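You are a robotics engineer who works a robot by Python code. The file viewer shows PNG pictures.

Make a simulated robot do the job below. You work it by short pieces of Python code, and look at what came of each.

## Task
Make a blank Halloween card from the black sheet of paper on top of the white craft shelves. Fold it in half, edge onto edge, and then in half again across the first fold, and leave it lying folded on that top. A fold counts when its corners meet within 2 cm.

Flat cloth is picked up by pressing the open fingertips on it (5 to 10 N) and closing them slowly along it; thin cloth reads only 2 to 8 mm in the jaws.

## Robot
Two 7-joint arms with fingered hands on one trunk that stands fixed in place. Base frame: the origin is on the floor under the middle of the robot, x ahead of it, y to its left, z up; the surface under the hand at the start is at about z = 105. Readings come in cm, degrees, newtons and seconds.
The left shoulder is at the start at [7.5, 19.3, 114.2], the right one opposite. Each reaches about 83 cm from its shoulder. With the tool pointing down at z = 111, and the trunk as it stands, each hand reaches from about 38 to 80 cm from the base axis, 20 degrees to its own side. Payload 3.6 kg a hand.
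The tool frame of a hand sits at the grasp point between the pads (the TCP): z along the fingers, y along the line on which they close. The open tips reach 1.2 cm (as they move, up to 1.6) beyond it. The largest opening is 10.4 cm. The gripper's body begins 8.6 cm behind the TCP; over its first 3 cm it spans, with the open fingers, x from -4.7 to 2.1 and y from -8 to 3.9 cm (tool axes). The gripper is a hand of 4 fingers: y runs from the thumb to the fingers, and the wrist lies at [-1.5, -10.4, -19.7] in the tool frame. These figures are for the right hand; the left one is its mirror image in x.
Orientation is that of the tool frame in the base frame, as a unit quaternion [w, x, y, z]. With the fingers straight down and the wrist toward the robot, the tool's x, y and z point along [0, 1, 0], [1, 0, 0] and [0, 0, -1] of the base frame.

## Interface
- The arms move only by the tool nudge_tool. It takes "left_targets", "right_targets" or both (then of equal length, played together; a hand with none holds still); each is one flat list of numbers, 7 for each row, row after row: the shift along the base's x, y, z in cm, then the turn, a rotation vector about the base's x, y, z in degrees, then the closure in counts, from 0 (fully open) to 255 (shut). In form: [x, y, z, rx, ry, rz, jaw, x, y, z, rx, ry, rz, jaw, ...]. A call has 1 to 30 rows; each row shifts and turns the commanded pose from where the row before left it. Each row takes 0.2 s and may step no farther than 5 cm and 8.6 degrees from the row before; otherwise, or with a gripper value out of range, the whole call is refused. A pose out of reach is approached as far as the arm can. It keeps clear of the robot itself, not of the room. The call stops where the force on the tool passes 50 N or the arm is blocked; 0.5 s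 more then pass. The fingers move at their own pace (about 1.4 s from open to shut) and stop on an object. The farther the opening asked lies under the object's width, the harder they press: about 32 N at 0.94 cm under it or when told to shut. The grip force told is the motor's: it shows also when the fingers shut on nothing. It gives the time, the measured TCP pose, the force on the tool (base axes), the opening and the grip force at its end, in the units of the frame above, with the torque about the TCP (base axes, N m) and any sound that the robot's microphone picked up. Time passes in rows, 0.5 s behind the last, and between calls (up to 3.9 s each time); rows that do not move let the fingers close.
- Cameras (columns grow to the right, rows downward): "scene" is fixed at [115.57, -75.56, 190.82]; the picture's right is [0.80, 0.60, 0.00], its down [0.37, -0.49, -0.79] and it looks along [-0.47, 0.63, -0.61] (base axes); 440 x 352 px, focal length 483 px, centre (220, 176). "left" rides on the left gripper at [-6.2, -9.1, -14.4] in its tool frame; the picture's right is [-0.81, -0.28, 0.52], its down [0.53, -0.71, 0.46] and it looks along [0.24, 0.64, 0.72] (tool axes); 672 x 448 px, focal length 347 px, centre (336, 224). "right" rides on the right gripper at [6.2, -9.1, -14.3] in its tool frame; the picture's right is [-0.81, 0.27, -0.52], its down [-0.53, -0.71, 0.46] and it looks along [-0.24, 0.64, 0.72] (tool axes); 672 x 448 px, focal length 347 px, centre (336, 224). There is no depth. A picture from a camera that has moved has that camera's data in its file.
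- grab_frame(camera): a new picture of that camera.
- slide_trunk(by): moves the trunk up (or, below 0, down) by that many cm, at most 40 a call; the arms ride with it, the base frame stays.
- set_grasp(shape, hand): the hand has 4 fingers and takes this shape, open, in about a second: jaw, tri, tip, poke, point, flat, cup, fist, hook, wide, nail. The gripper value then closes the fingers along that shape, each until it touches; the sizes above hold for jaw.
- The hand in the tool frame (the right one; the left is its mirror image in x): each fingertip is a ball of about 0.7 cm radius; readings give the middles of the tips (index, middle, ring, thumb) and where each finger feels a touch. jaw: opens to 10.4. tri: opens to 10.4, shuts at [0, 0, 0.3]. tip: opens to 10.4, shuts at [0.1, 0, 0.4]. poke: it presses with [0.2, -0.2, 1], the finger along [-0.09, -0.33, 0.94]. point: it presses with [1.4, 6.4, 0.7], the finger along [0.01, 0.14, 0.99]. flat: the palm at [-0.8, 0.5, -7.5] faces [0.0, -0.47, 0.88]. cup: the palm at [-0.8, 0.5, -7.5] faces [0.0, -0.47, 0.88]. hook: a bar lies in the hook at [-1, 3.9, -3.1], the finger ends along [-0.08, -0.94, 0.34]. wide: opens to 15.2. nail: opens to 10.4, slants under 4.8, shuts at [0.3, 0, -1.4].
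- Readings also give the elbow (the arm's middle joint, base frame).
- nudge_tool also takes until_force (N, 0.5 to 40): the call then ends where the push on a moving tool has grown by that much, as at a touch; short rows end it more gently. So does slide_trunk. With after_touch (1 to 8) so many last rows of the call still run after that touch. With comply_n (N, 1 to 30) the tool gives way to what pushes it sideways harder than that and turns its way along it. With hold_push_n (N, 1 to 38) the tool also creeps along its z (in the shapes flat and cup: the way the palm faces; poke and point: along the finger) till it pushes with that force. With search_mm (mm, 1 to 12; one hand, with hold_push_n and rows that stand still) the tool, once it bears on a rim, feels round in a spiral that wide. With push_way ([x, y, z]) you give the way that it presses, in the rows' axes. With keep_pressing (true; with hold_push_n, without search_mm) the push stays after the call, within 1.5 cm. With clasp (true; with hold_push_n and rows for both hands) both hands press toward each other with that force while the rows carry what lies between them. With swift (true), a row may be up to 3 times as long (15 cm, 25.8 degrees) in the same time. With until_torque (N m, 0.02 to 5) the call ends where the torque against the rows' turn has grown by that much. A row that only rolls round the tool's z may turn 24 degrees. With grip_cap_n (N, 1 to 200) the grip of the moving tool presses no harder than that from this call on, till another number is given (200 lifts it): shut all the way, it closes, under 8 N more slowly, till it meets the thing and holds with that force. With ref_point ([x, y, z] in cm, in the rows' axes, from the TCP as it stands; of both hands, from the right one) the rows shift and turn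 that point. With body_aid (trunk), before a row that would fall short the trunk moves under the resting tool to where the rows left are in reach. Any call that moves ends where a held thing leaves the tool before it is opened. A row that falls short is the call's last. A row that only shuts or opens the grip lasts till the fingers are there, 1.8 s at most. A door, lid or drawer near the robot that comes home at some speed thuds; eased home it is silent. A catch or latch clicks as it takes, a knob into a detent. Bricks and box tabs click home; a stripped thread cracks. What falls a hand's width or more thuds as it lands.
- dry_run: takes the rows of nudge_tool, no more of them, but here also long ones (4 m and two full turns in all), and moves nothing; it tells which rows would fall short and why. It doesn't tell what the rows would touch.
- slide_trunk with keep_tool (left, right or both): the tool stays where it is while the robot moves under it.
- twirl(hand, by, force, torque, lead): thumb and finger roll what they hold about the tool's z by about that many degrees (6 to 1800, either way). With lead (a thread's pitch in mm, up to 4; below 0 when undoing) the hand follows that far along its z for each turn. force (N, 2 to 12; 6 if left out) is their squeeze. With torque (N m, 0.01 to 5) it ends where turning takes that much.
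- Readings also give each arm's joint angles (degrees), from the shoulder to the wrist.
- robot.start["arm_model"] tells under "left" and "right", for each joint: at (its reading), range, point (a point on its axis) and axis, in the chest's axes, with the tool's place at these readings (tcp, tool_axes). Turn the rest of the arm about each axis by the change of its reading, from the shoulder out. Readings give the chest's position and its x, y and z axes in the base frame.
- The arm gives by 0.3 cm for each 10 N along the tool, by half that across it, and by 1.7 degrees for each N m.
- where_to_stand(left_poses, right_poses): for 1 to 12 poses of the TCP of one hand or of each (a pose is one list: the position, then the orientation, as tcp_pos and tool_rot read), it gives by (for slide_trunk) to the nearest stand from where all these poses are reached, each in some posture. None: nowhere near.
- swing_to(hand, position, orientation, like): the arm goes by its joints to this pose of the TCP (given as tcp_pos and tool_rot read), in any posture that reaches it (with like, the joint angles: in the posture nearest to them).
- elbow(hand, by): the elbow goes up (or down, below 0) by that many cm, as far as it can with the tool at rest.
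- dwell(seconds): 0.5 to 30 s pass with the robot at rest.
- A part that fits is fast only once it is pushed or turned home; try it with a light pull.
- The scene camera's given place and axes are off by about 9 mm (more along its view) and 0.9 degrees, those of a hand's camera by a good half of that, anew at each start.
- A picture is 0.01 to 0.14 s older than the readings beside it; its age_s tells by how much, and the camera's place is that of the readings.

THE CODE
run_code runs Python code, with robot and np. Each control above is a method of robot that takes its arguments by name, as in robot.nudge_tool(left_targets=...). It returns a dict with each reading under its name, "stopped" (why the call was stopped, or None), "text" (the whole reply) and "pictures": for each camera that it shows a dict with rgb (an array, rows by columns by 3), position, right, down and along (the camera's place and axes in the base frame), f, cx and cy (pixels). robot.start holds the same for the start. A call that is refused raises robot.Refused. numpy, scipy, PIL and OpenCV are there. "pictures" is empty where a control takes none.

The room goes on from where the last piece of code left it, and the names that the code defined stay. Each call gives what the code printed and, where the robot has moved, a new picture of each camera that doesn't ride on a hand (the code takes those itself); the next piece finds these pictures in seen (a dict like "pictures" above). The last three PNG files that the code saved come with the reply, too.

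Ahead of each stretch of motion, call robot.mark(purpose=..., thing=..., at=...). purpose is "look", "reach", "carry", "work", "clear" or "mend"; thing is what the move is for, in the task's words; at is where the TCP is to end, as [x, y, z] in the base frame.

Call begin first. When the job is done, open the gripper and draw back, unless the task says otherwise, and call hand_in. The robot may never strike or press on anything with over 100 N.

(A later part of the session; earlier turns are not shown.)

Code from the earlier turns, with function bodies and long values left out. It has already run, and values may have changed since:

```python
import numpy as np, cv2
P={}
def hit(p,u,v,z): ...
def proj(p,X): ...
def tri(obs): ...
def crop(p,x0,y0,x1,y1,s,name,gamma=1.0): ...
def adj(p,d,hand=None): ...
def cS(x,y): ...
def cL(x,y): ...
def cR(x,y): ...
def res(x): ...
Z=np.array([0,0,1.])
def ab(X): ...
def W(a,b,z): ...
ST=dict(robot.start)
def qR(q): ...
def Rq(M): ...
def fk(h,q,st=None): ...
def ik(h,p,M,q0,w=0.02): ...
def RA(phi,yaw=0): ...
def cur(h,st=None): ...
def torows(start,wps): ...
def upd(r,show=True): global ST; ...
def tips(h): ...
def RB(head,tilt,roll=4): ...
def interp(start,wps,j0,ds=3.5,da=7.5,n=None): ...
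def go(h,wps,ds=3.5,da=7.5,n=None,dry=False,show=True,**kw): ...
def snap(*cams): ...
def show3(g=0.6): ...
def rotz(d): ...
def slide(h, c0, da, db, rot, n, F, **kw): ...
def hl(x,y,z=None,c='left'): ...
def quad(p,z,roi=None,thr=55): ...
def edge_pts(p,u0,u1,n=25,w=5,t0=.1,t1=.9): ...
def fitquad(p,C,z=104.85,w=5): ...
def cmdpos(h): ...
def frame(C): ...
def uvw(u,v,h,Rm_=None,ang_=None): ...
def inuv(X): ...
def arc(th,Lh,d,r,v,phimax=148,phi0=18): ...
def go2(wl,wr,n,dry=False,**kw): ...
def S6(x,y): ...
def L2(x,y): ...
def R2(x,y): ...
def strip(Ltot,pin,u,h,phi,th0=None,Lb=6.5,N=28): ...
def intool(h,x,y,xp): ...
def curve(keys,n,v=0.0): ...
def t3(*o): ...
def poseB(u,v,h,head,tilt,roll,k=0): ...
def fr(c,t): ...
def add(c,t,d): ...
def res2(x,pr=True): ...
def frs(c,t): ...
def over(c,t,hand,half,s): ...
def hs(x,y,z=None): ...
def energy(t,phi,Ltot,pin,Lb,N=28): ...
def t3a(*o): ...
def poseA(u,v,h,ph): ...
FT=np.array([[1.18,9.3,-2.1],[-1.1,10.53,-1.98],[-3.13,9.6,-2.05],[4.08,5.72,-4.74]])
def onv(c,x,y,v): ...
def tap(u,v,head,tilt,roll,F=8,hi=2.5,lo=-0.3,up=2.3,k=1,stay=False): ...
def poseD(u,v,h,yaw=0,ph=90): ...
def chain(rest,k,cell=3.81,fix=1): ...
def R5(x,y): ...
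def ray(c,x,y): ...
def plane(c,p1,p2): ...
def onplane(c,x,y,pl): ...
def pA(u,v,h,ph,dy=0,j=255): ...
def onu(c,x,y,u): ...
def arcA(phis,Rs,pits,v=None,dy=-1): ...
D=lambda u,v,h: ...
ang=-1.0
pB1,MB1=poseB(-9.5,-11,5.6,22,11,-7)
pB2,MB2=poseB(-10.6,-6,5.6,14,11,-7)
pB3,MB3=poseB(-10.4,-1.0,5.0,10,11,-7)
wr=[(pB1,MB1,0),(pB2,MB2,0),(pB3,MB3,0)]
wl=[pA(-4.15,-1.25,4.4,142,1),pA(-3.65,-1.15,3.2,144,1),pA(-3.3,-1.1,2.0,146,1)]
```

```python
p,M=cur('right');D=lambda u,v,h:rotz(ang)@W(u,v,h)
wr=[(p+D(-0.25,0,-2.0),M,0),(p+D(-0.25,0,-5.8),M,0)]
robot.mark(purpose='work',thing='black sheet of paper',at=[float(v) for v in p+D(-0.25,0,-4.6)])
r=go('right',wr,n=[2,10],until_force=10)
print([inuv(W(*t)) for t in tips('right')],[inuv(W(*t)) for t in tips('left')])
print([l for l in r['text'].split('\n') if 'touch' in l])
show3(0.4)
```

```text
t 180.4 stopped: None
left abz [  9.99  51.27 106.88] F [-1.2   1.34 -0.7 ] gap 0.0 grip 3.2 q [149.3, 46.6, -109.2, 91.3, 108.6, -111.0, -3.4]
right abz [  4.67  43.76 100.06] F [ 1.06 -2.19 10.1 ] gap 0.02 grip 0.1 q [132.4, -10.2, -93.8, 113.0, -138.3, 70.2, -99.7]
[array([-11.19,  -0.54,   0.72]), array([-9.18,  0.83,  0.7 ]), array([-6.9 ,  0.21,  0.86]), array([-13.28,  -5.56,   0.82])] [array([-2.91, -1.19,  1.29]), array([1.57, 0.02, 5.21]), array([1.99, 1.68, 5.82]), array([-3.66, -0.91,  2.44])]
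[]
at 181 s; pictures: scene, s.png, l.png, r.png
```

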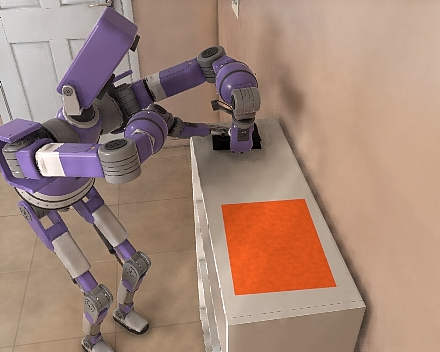

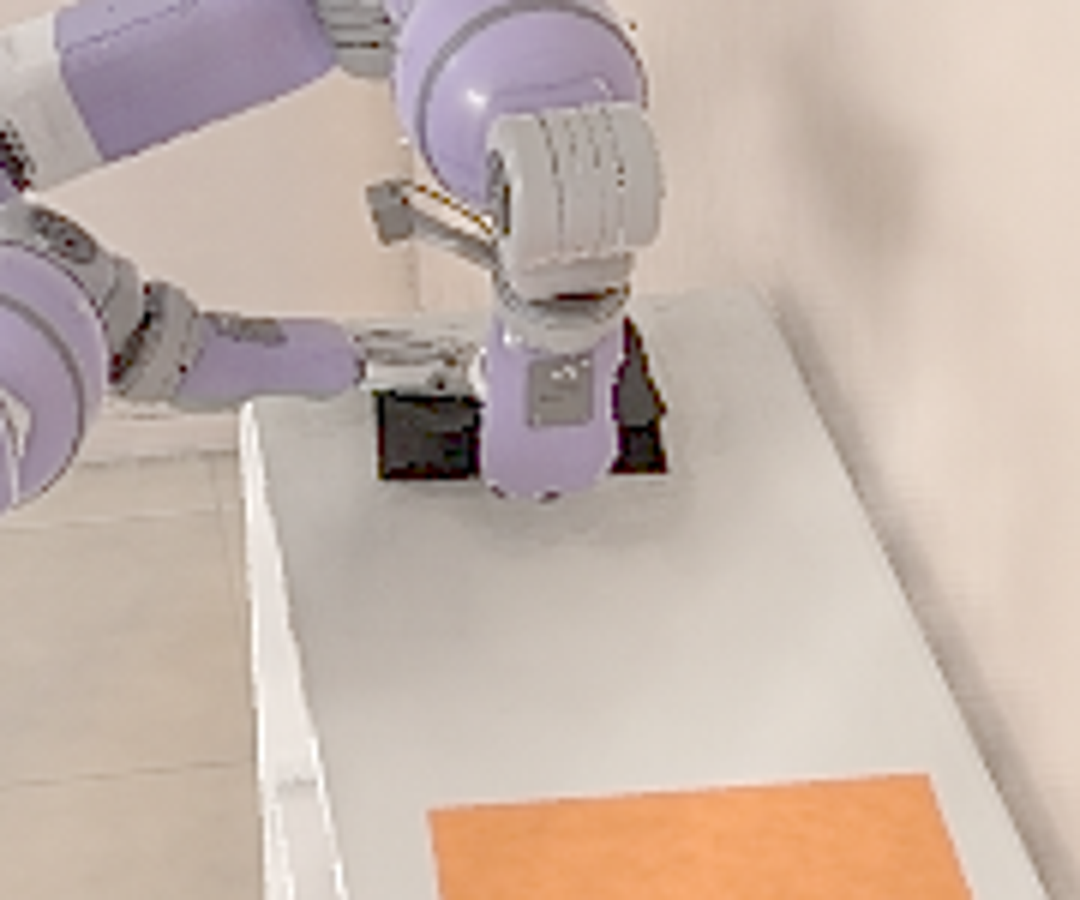

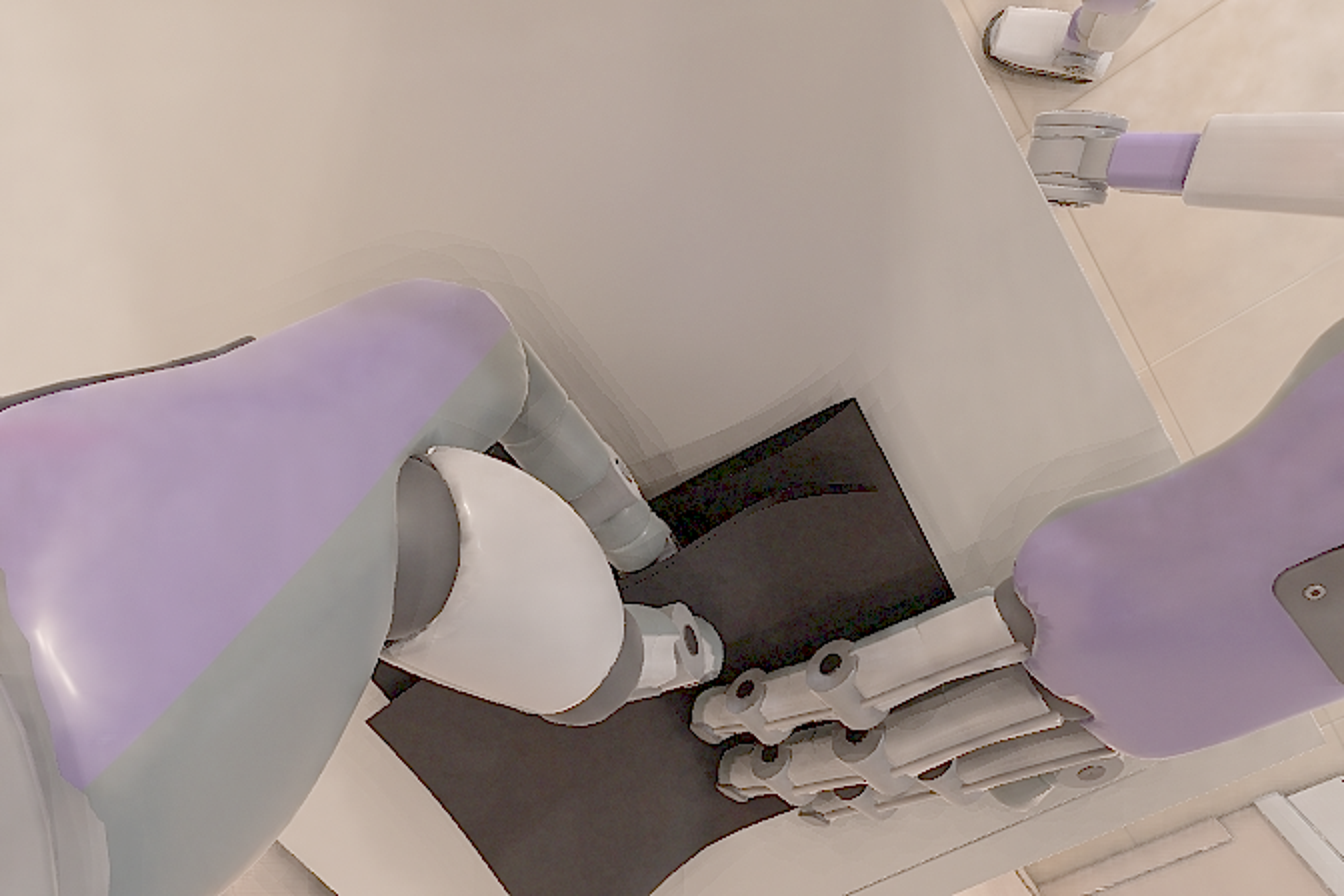

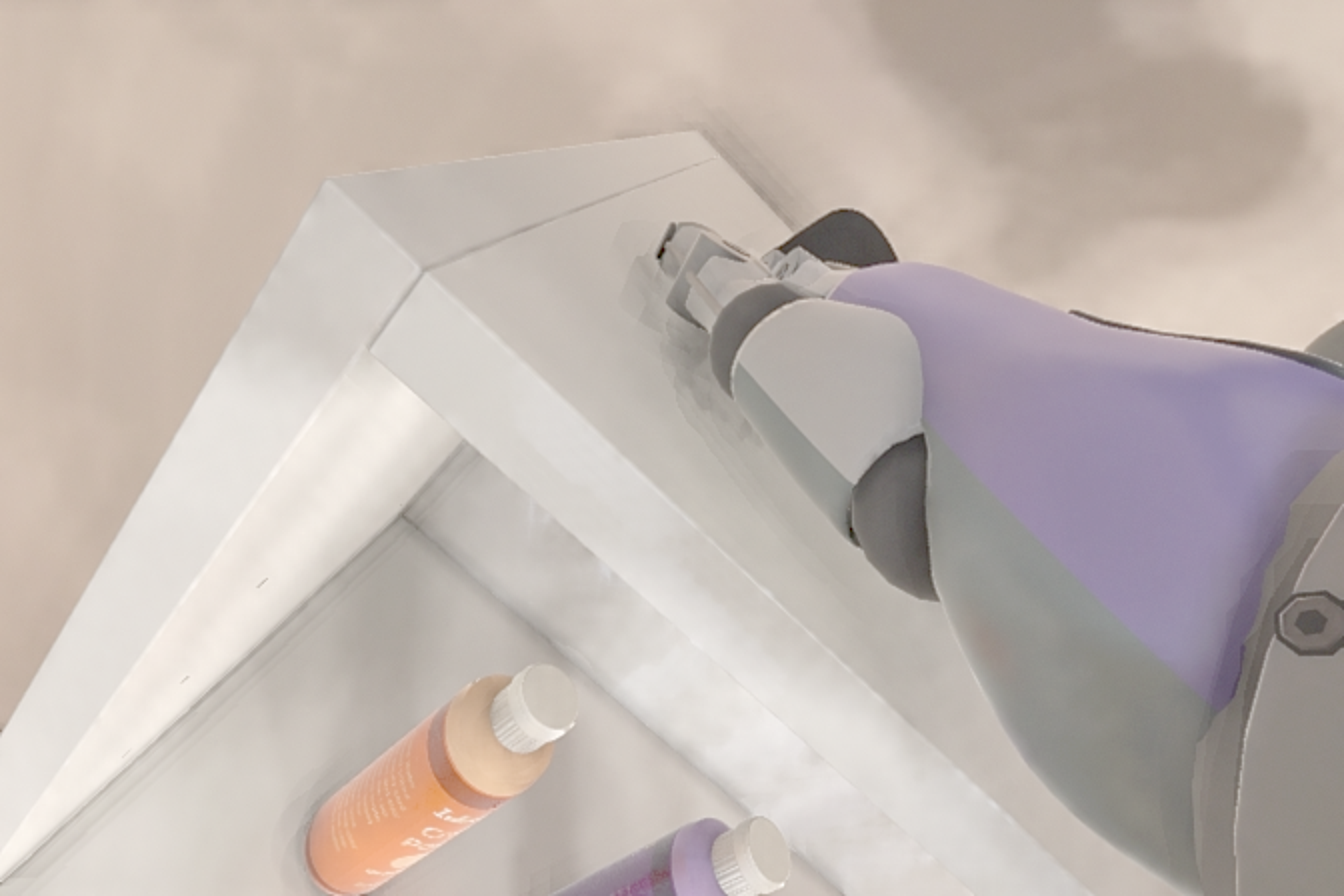

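```python
print('far nose', [inuv(W(*hl(x,y,z))) for x,y,z in [(790,810,105.3),(710,845,106),(652,893,107)]], t3(S6(627,318),R2(850,209)))
def pI(u,v,h,ph,j,dy=1,ty=1.05):
    M=RA(ph,ang+dy);return (uvw(u,v,h)-M@np.array([0,ty,0.48]),M,j)
p,M=cur('left')
w=[(p+D(0.2,0,0.5),M,222),(p+D(2.2,0,0.6),M,220),(p+D(4.6,0,0.9),M,220)]
go('left',w,n=[2,2,1],dry=True)
robot.mark(purpose='clear',thing='black sheet of paper',at=[float(v) for v in w[-1][0]])
r=go('left',w,n=[3,2,2])
print(ST['left_fingertips'],[inuv(W(*t)) for t in tips('left')])
show3(0.4)
```

```text
far nose [array([-11.64,   0.93,   0.3 ]), array([-10.92,   3.42,   1.  ]), array([-10.67,   5.34,   2.  ])] (array([-10.38,   7.17,   3.26]), [array([-0. , -0.4]), array([-0.5,  1.7])])
5 every row is in reach
left fingertips at the last pose, as now bent (base frame): [[46.3, 25.8, 107.3], [50.3, 23.4, 111.2], [51.7, 24.2, 111.8], [46.0, 26.6, 108.5]]
t 182.9 stopped: None
left abz [ 14.76  51.22 107.88] F [0.21 0.92 1.  ] gap 1.35 grip 0.0 q [148.2, 37.5, -109.7, 81.2, 110.3, -110.5, -5.0]
right abz [  4.63  43.89 100.38] F [-0.14  1.7  12.4 ] gap 0.02 grip 0.0 q [132.3, -10.0, -93.8, 113.0, -138.9, 69.9, -99.5]
[[-0.05, 1.45, 0.38], [0.83, -0.41, -4.75], [2.51, -0.75, -5.51], [0.03, -1.43, 0.3]] [array([ 2.49, -1.01,  1.47]), array([ 5.67, -0.07,  5.89]), array([6.08, 1.61, 6.6 ]), array([ 0.94, -0.96,  3.89])]
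at 183 s; pictures: scene, s.png, l.png, r.png
```

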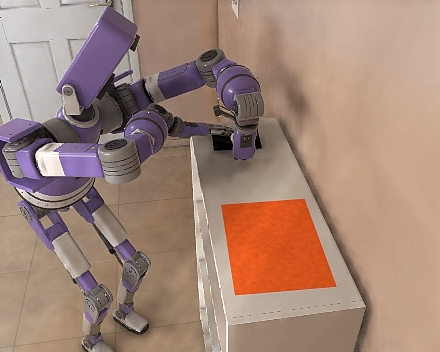

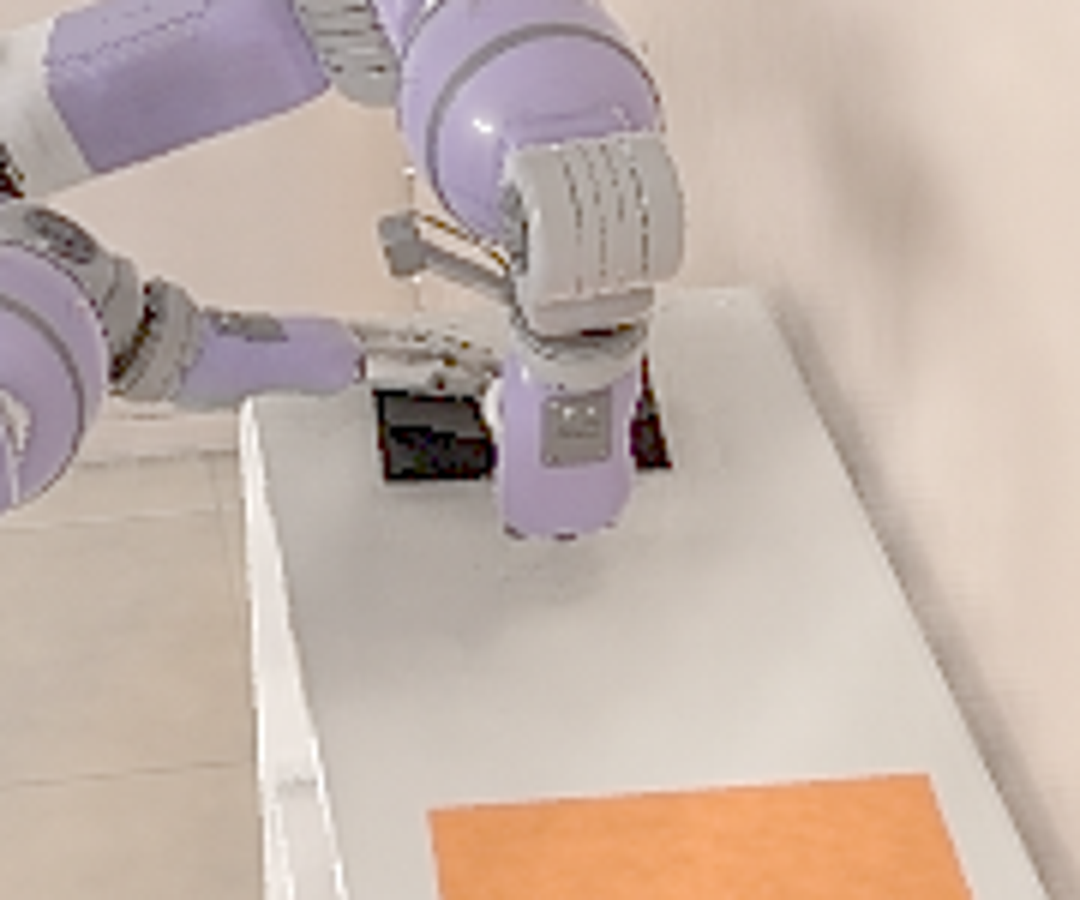

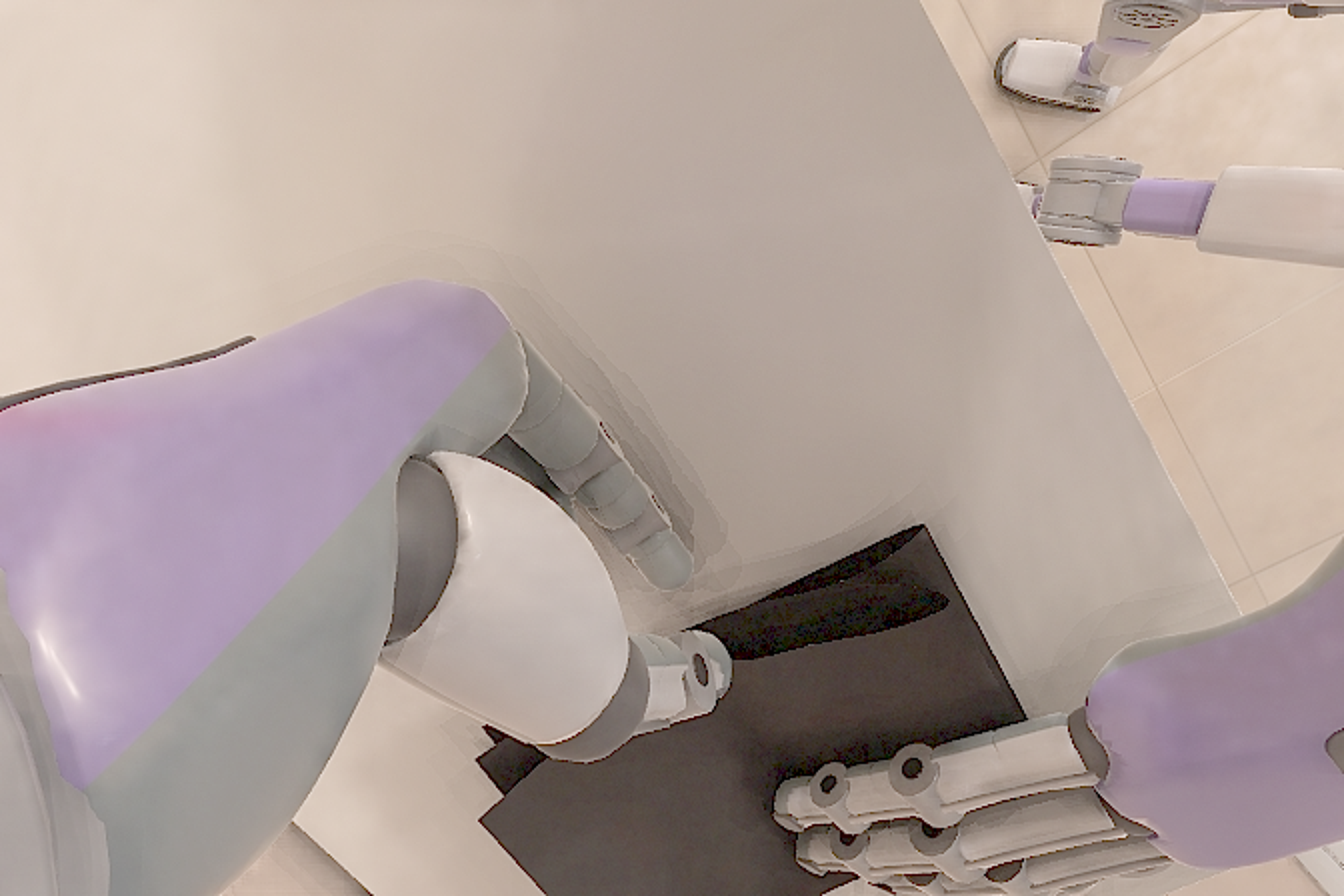

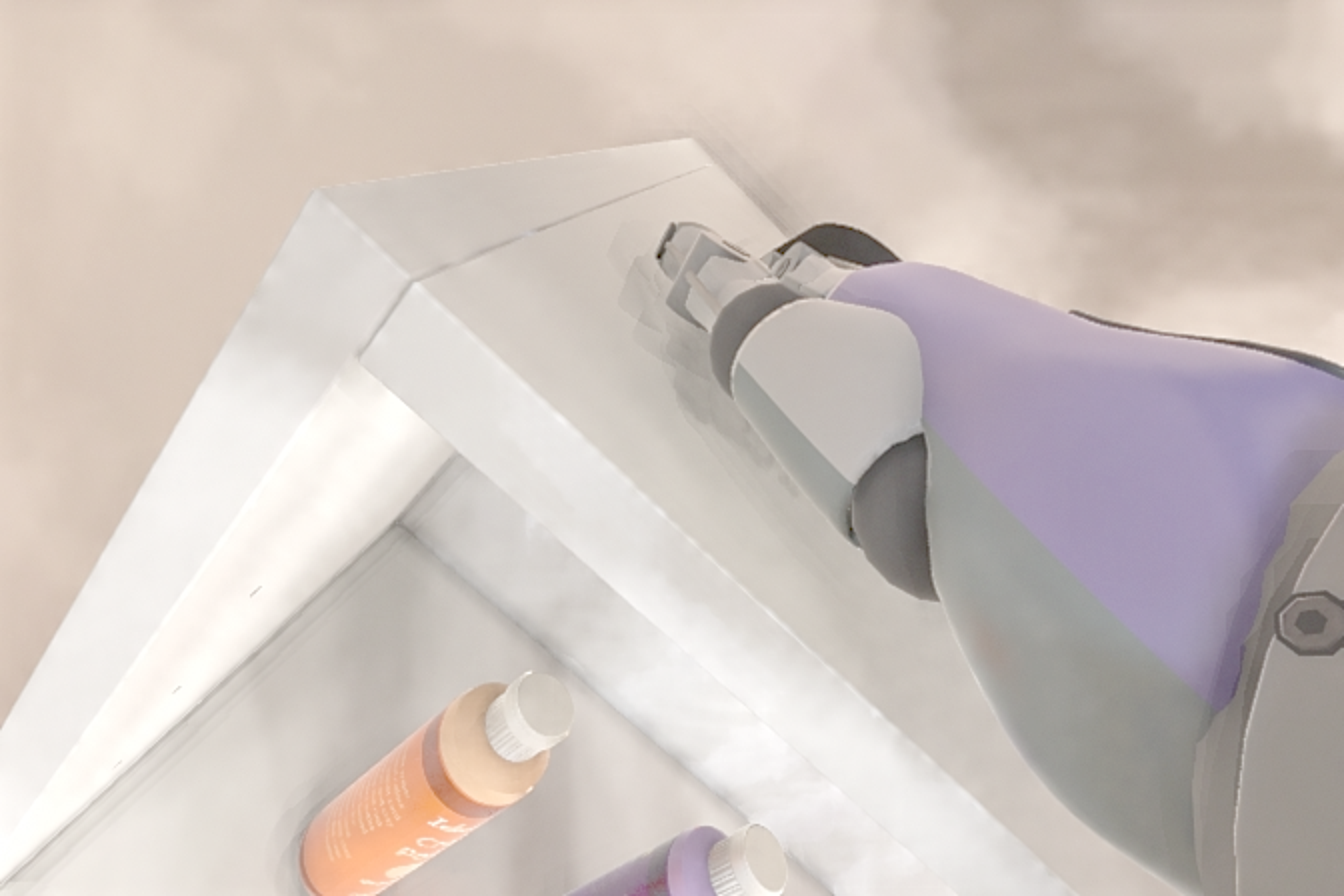

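```python
w=[pI(2.2,0.5,5.5,134,220,ty=1.45),pI(-3.5,4,7.5,118,220,ty=1.45),pI(-10.2,5.5,5.0,103,220,ty=1.45)]
go('left',w,n=[2,3,3],dry=True)
robot.mark(purpose='reach',thing='black sheet of paper',at=[float(v) for v in pI(-10.2,5.5,0.8,103,220,ty=1.45)[0]])
r=go('left',w,n=[2,3,3])
print([inuv(W(*t)) for t in tips('left')])
show3(0.4)
```

```text
8 every row is in reach
left fingertips at the last pose, as now bent (base frame): [[42.6, 39.1, 110.1], [42.9, 40.2, 115.4], [44.0, 41.4, 116.3], [40.7, 41.1, 110.8]]
t 185.8 stopped: None
left abz [  1.14  57.82 110.71] F [0.57 0.14 0.3 ] gap 1.35 grip 0.0 q [153.2, 81.1, -93.2, 95.7, 109.8, -97.3, -24.9]
right abz [  4.67  43.88 100.39] F [-0.57 -0.99 12.9 ] gap 0.02 grip 0.0 q [132.3, -9.9, -93.8, 113.3, -139.0, 70.0, -99.3]
[array([-10.41,   5.37,   5.01]), array([-11.07,   6.23,  10.43]), array([-11.26,   7.91,  11.25]), array([-13.2 ,   5.41,   5.74])]
at 186 s; pictures: scene, s.png, l.png, r.png
```

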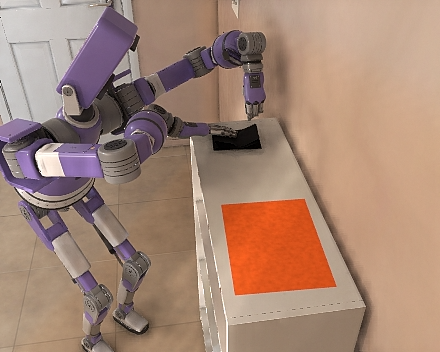

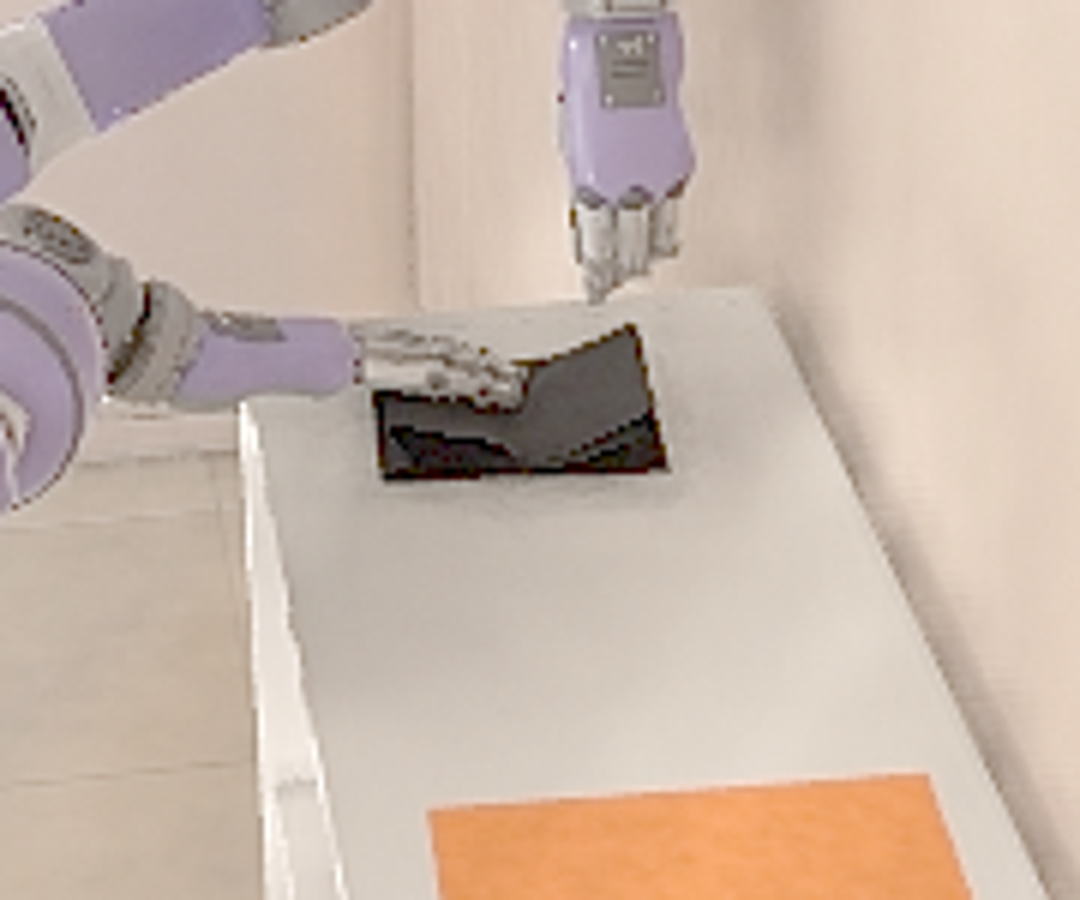

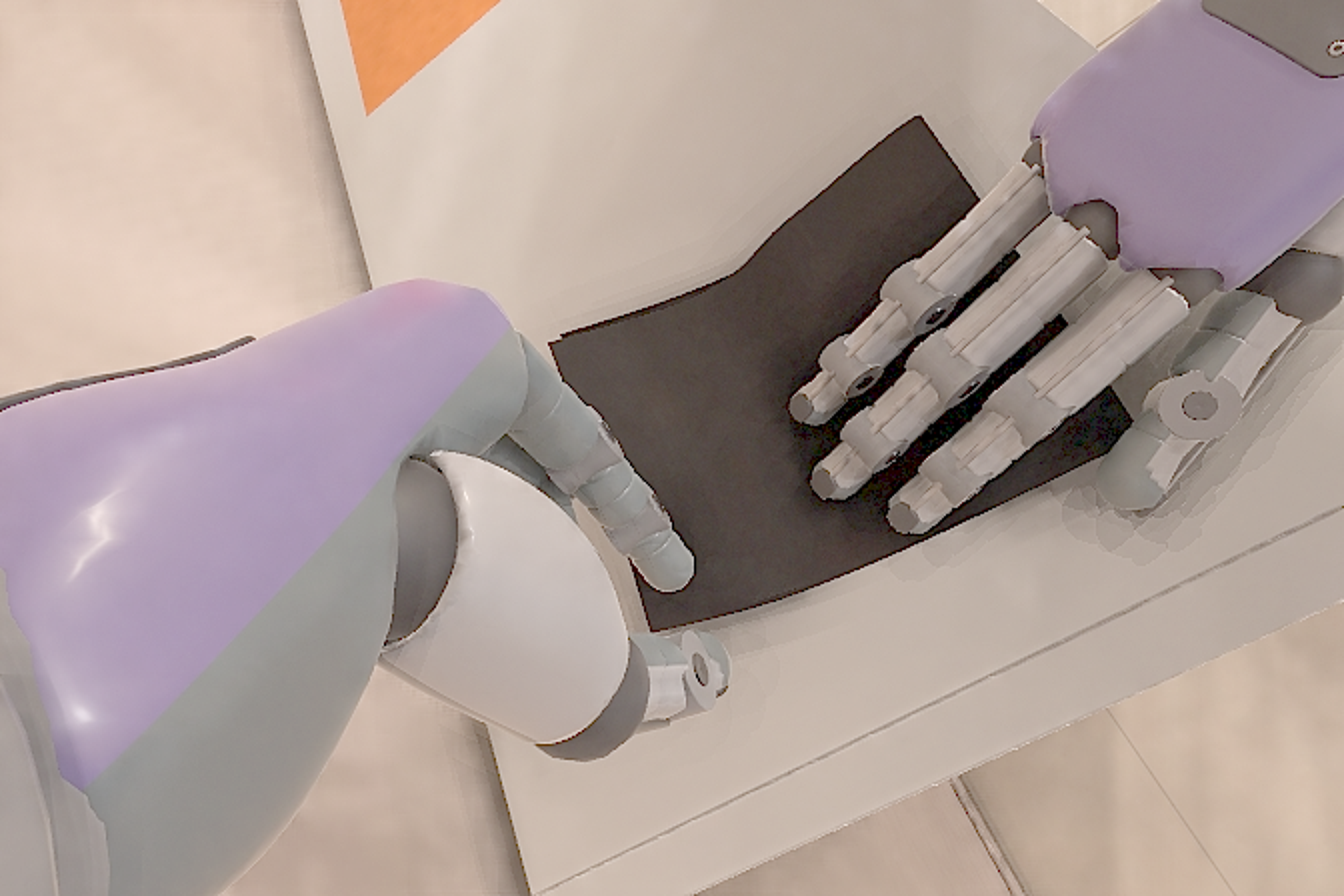

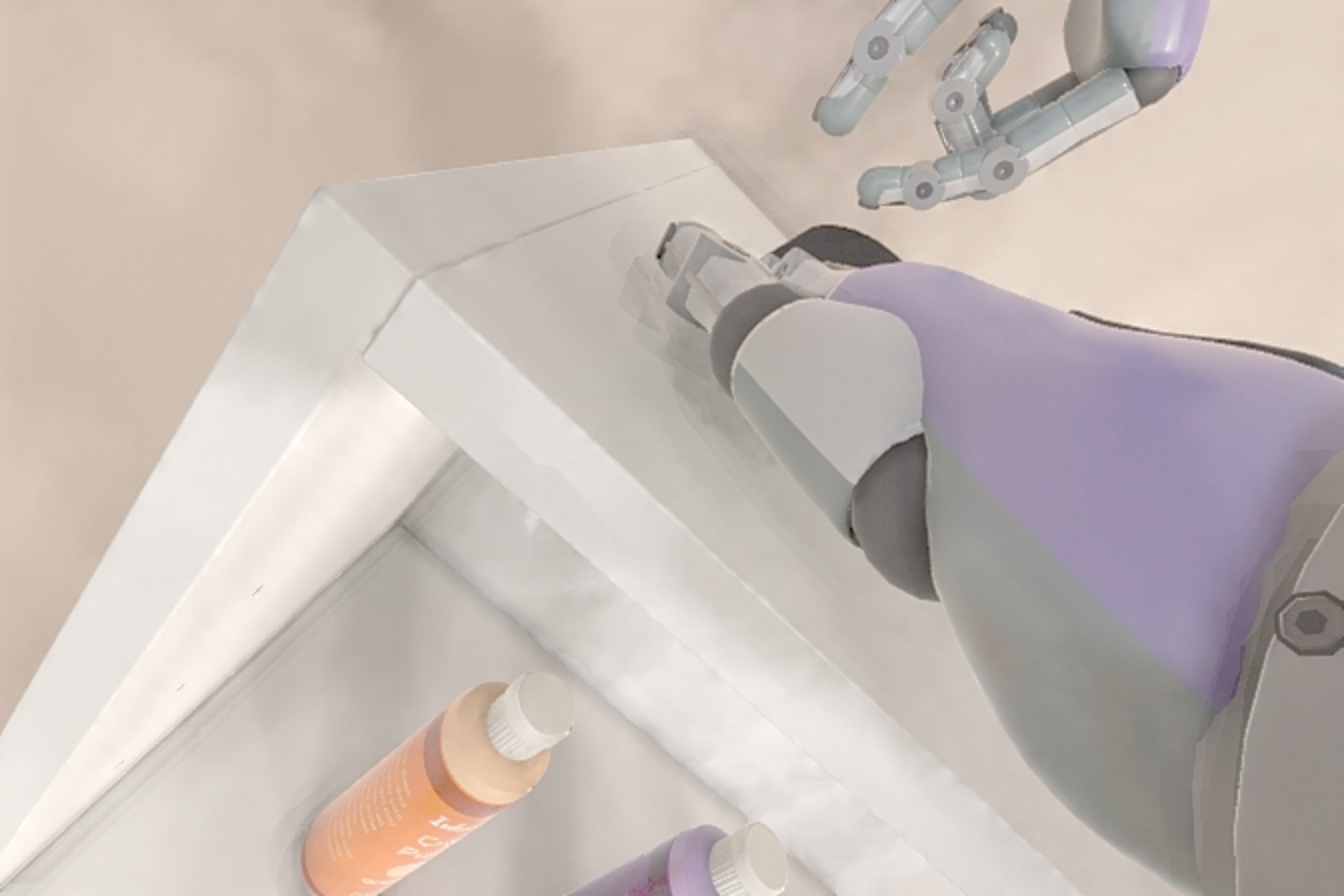

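```python
print('flap near', t3(L2(919,116),S6(392,428)),'far outer',t3(L2(549,345),S6(651,412)),'nose far',t3(L2(651,632),S6(633,324)))
print('crease',[inuv(W(*hl(x,y,z))) for x,y,z in [(1100,467,105.2),(930,537,105.2),(800,592,106),(720,618,107)]])
print('base',inuv(W(*hs(668,468))),inuv(W(*hs(383,478,105.5))))
w=[pI(-10.3,5.6,3.0,103,220,ty=1.45),pI(-10.3,5.6,0.0,103,220,ty=1.45)]
robot.mark(purpose='work',thing='black sheet of paper',at=[float(v) for v in pI(-10.3,5.6,0.8,103,220,ty=1.45)[0]])
r=go('left',w,n=[2,9],until_force=8)
r=upd(robot.nudge_tool(left_targets=[0,0,0,0,0,0,220]*4,hold_push_n=15,push_way=[0,0,-1]))
print([inuv(W(*t)) for t in tips('left')])
show3(0.4)
```

```text
flap near (array([-1.46, -6.84,  3.1 ]), [array([ 0.2, -0.1]), array([ 0., -0.])]) far outer (array([-0.72,  6.87,  3.45]), [array([ 4.3, -1.8]), array([ 1. , -0.4])]) nose far (array([-11.23,   7.87,   2.24]), [array([ 2.6, -1.2]), array([ 0.5, -0.2])])
crease [array([-12.68,  -5.27,   0.2 ]), array([-12.21,  -0.46,   0.2 ]), array([-12.01,   3.6 ,   1.  ]), array([-11.79,   5.92,   2.  ])]
base [-0.38  7.55 -0.05] [-0.79 -7.45  0.5 ]
t 189.0 stopped: stopped in row 11 (left hand): the force on the tool changed by as much as was asked; the commanded pose now lies on the row's line, as far along as the tool got
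left abz [  1.31  58.15 106.61] F [-0.78 -0.92  2.7 ] gap 1.26 grip 0.0 q [148.2, 84.1, -94.1, 99.3, 108.2, -91.5, -26.2]
right abz [  4.69  43.88 100.69] F [-1.13  2.4   5.5 ] gap 9.62 grip 0.1 q [132.3, -9.7, -93.7, 113.5, -140.1, 70.0, -98.7]
t 190.3 stopped: None
left abz [  1.71  58.12 106.43] F [ 0.71  2.97 16.2 ] gap 1.3 grip 0.1 q [147.7, 84.4, -94.0, 99.6, 108.0, -90.5, -26.2]
right abz [  4.74  43.76 100.41] F [0.35 0.07 2.8 ] gap 9.62 grip 0.1 q [132.3, -9.8, -93.8, 113.5, -139.7, 69.9, -98.9]
[array([-10.16,   5.62,   0.74]), array([-10.63,   6.62,   6.16]), array([-10.77,   8.19,   6.99]), array([-12.63,   5.71,   1.44])]
at 190 s; pictures: scene, s.png, l.png, r.png
```

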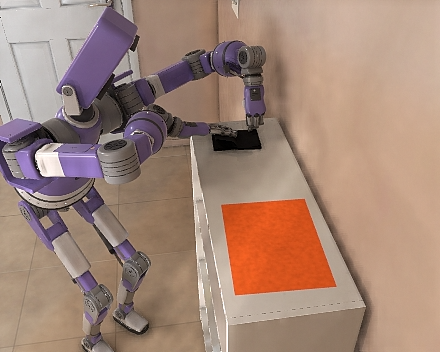

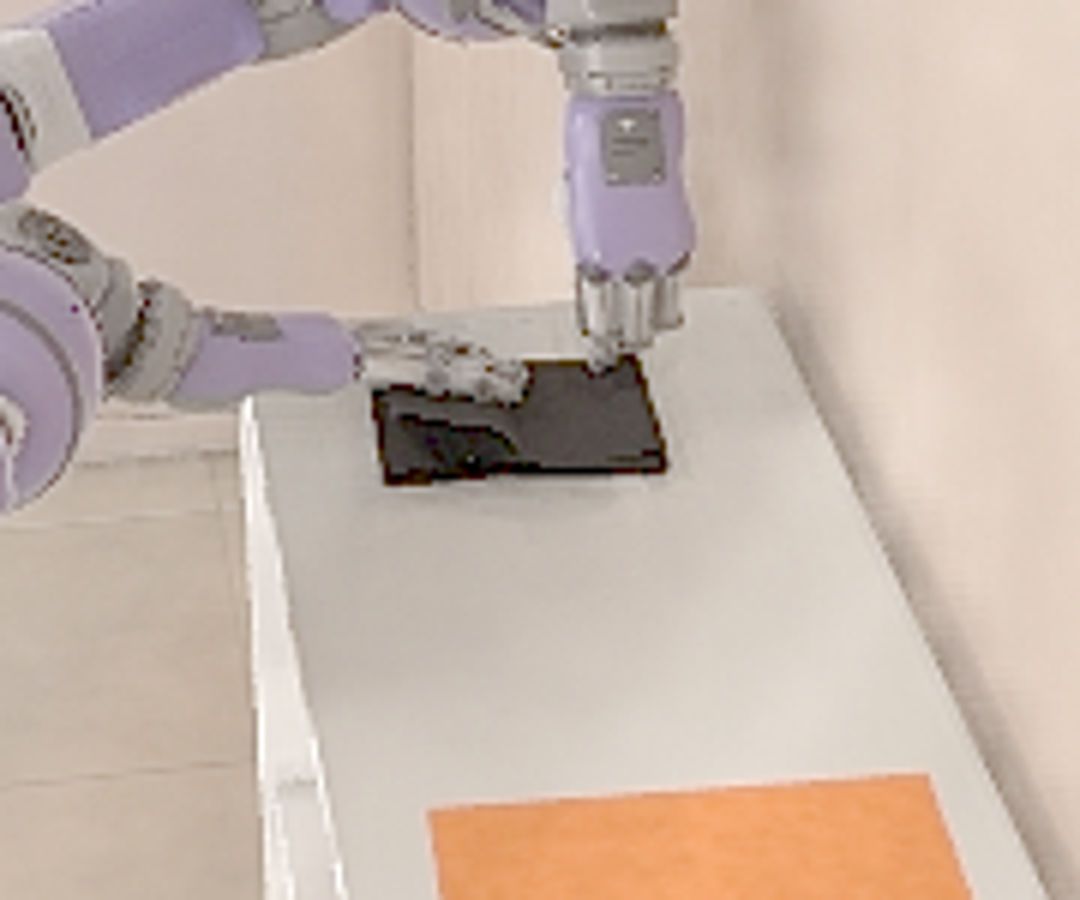

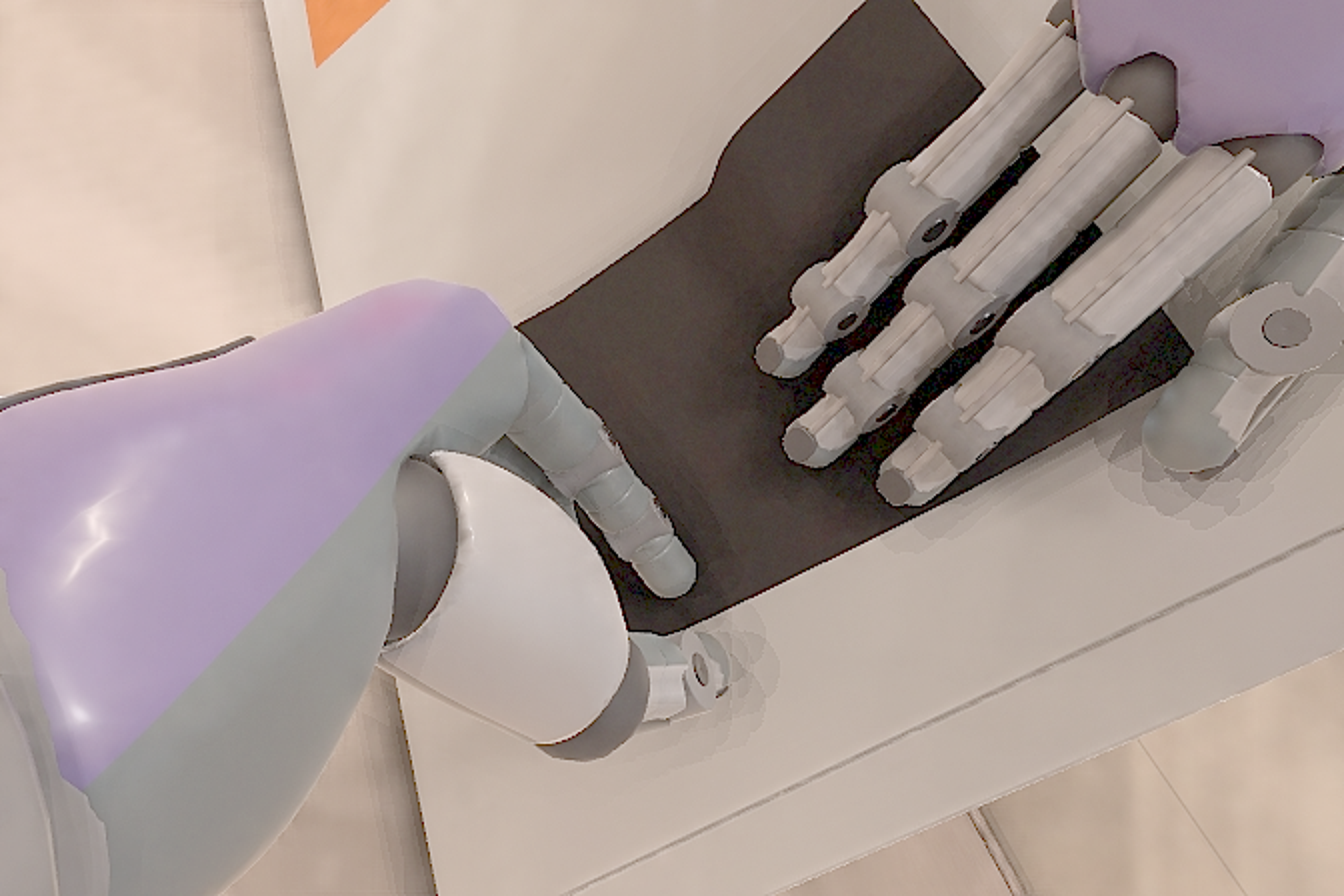

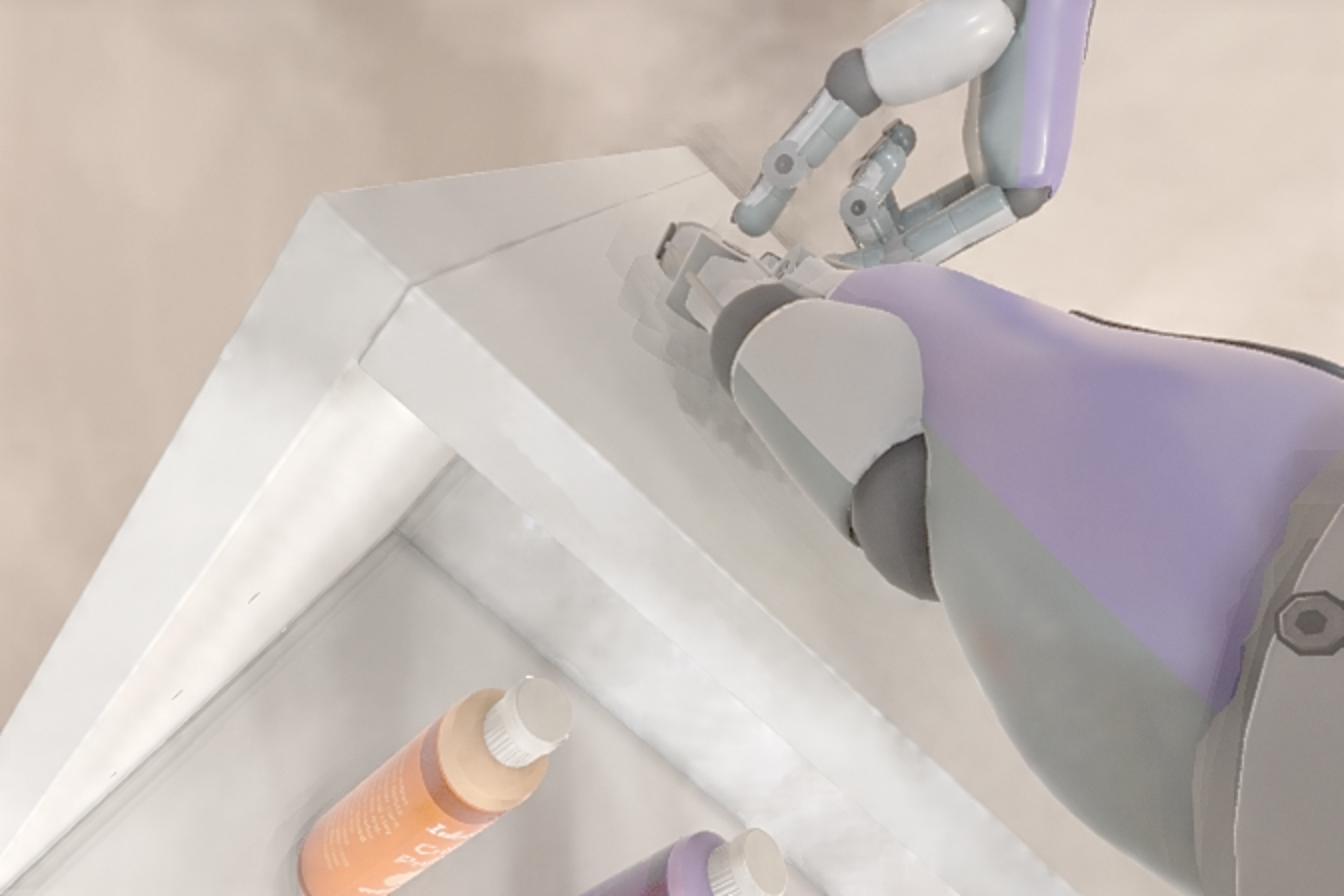

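```python
print('crease',[inuv(W(*hl(x,y,z))) for x,y,z in [(1180,373,105.3),(1050,443,105.2),(915,517,105.1),(670,634,105.1)]])
p,M=cur('right')
p1,M1=poseB(-11.2,-5.8,3.6,13,15,-9);p2,_=poseB(-11.3,-5.9,-0.8,13,15,-9)
wr=[(p+3.0*Z,M,0),(p1,M1,0)]
go('right',wr+[(p2,M1,0)],n=[2,3,3],dry=True)
robot.mark(purpose='work',thing='black sheet of paper',at=[float(v) for v in p2+1.2*Z])
r=go('right',wr,n=[2,3])
print([inuv(W(*t)) for t in tips('right')])
show3(0.4)
```

```text
crease [array([-12.08,  -6.47,   0.3 ]), array([-12.04,  -3.56,   0.2 ]), array([-12.03,  -0.15,   0.1 ]), array([-11.65,   6.96,   0.1 ])]
8 every row is in reach
right fingertips at the last pose, as now bent (base frame): [[34.0, 32.2, 104.3], [36.5, 31.9, 104.3], [37.9, 30.1, 105.1], [29.2, 30.3, 105.3]]
t 192.7 stopped: None
left abz [  1.48  58.14 106.51] F [-1.48  1.34 15.9 ] gap 1.45 grip 0.2 q [147.9, 84.4, -93.8, 99.5, 108.1, -90.8, -26.2]
right abz [  5.08  38.78 104.45] F [0.14 0.57 0.  ] gap 0.0 grip 0.0 q [142.9, -6.6, -87.2, 118.5, -121.3, 71.5, -103.9]
[array([-11.28,  -5.47,   3.32]), array([-9.41, -3.82,  3.74]), array([-7.04, -4.25,  4.37]), array([-13.25, -10.25,   4.57])]
at 193 s; pictures: scene, s.png, l.png, r.png
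```

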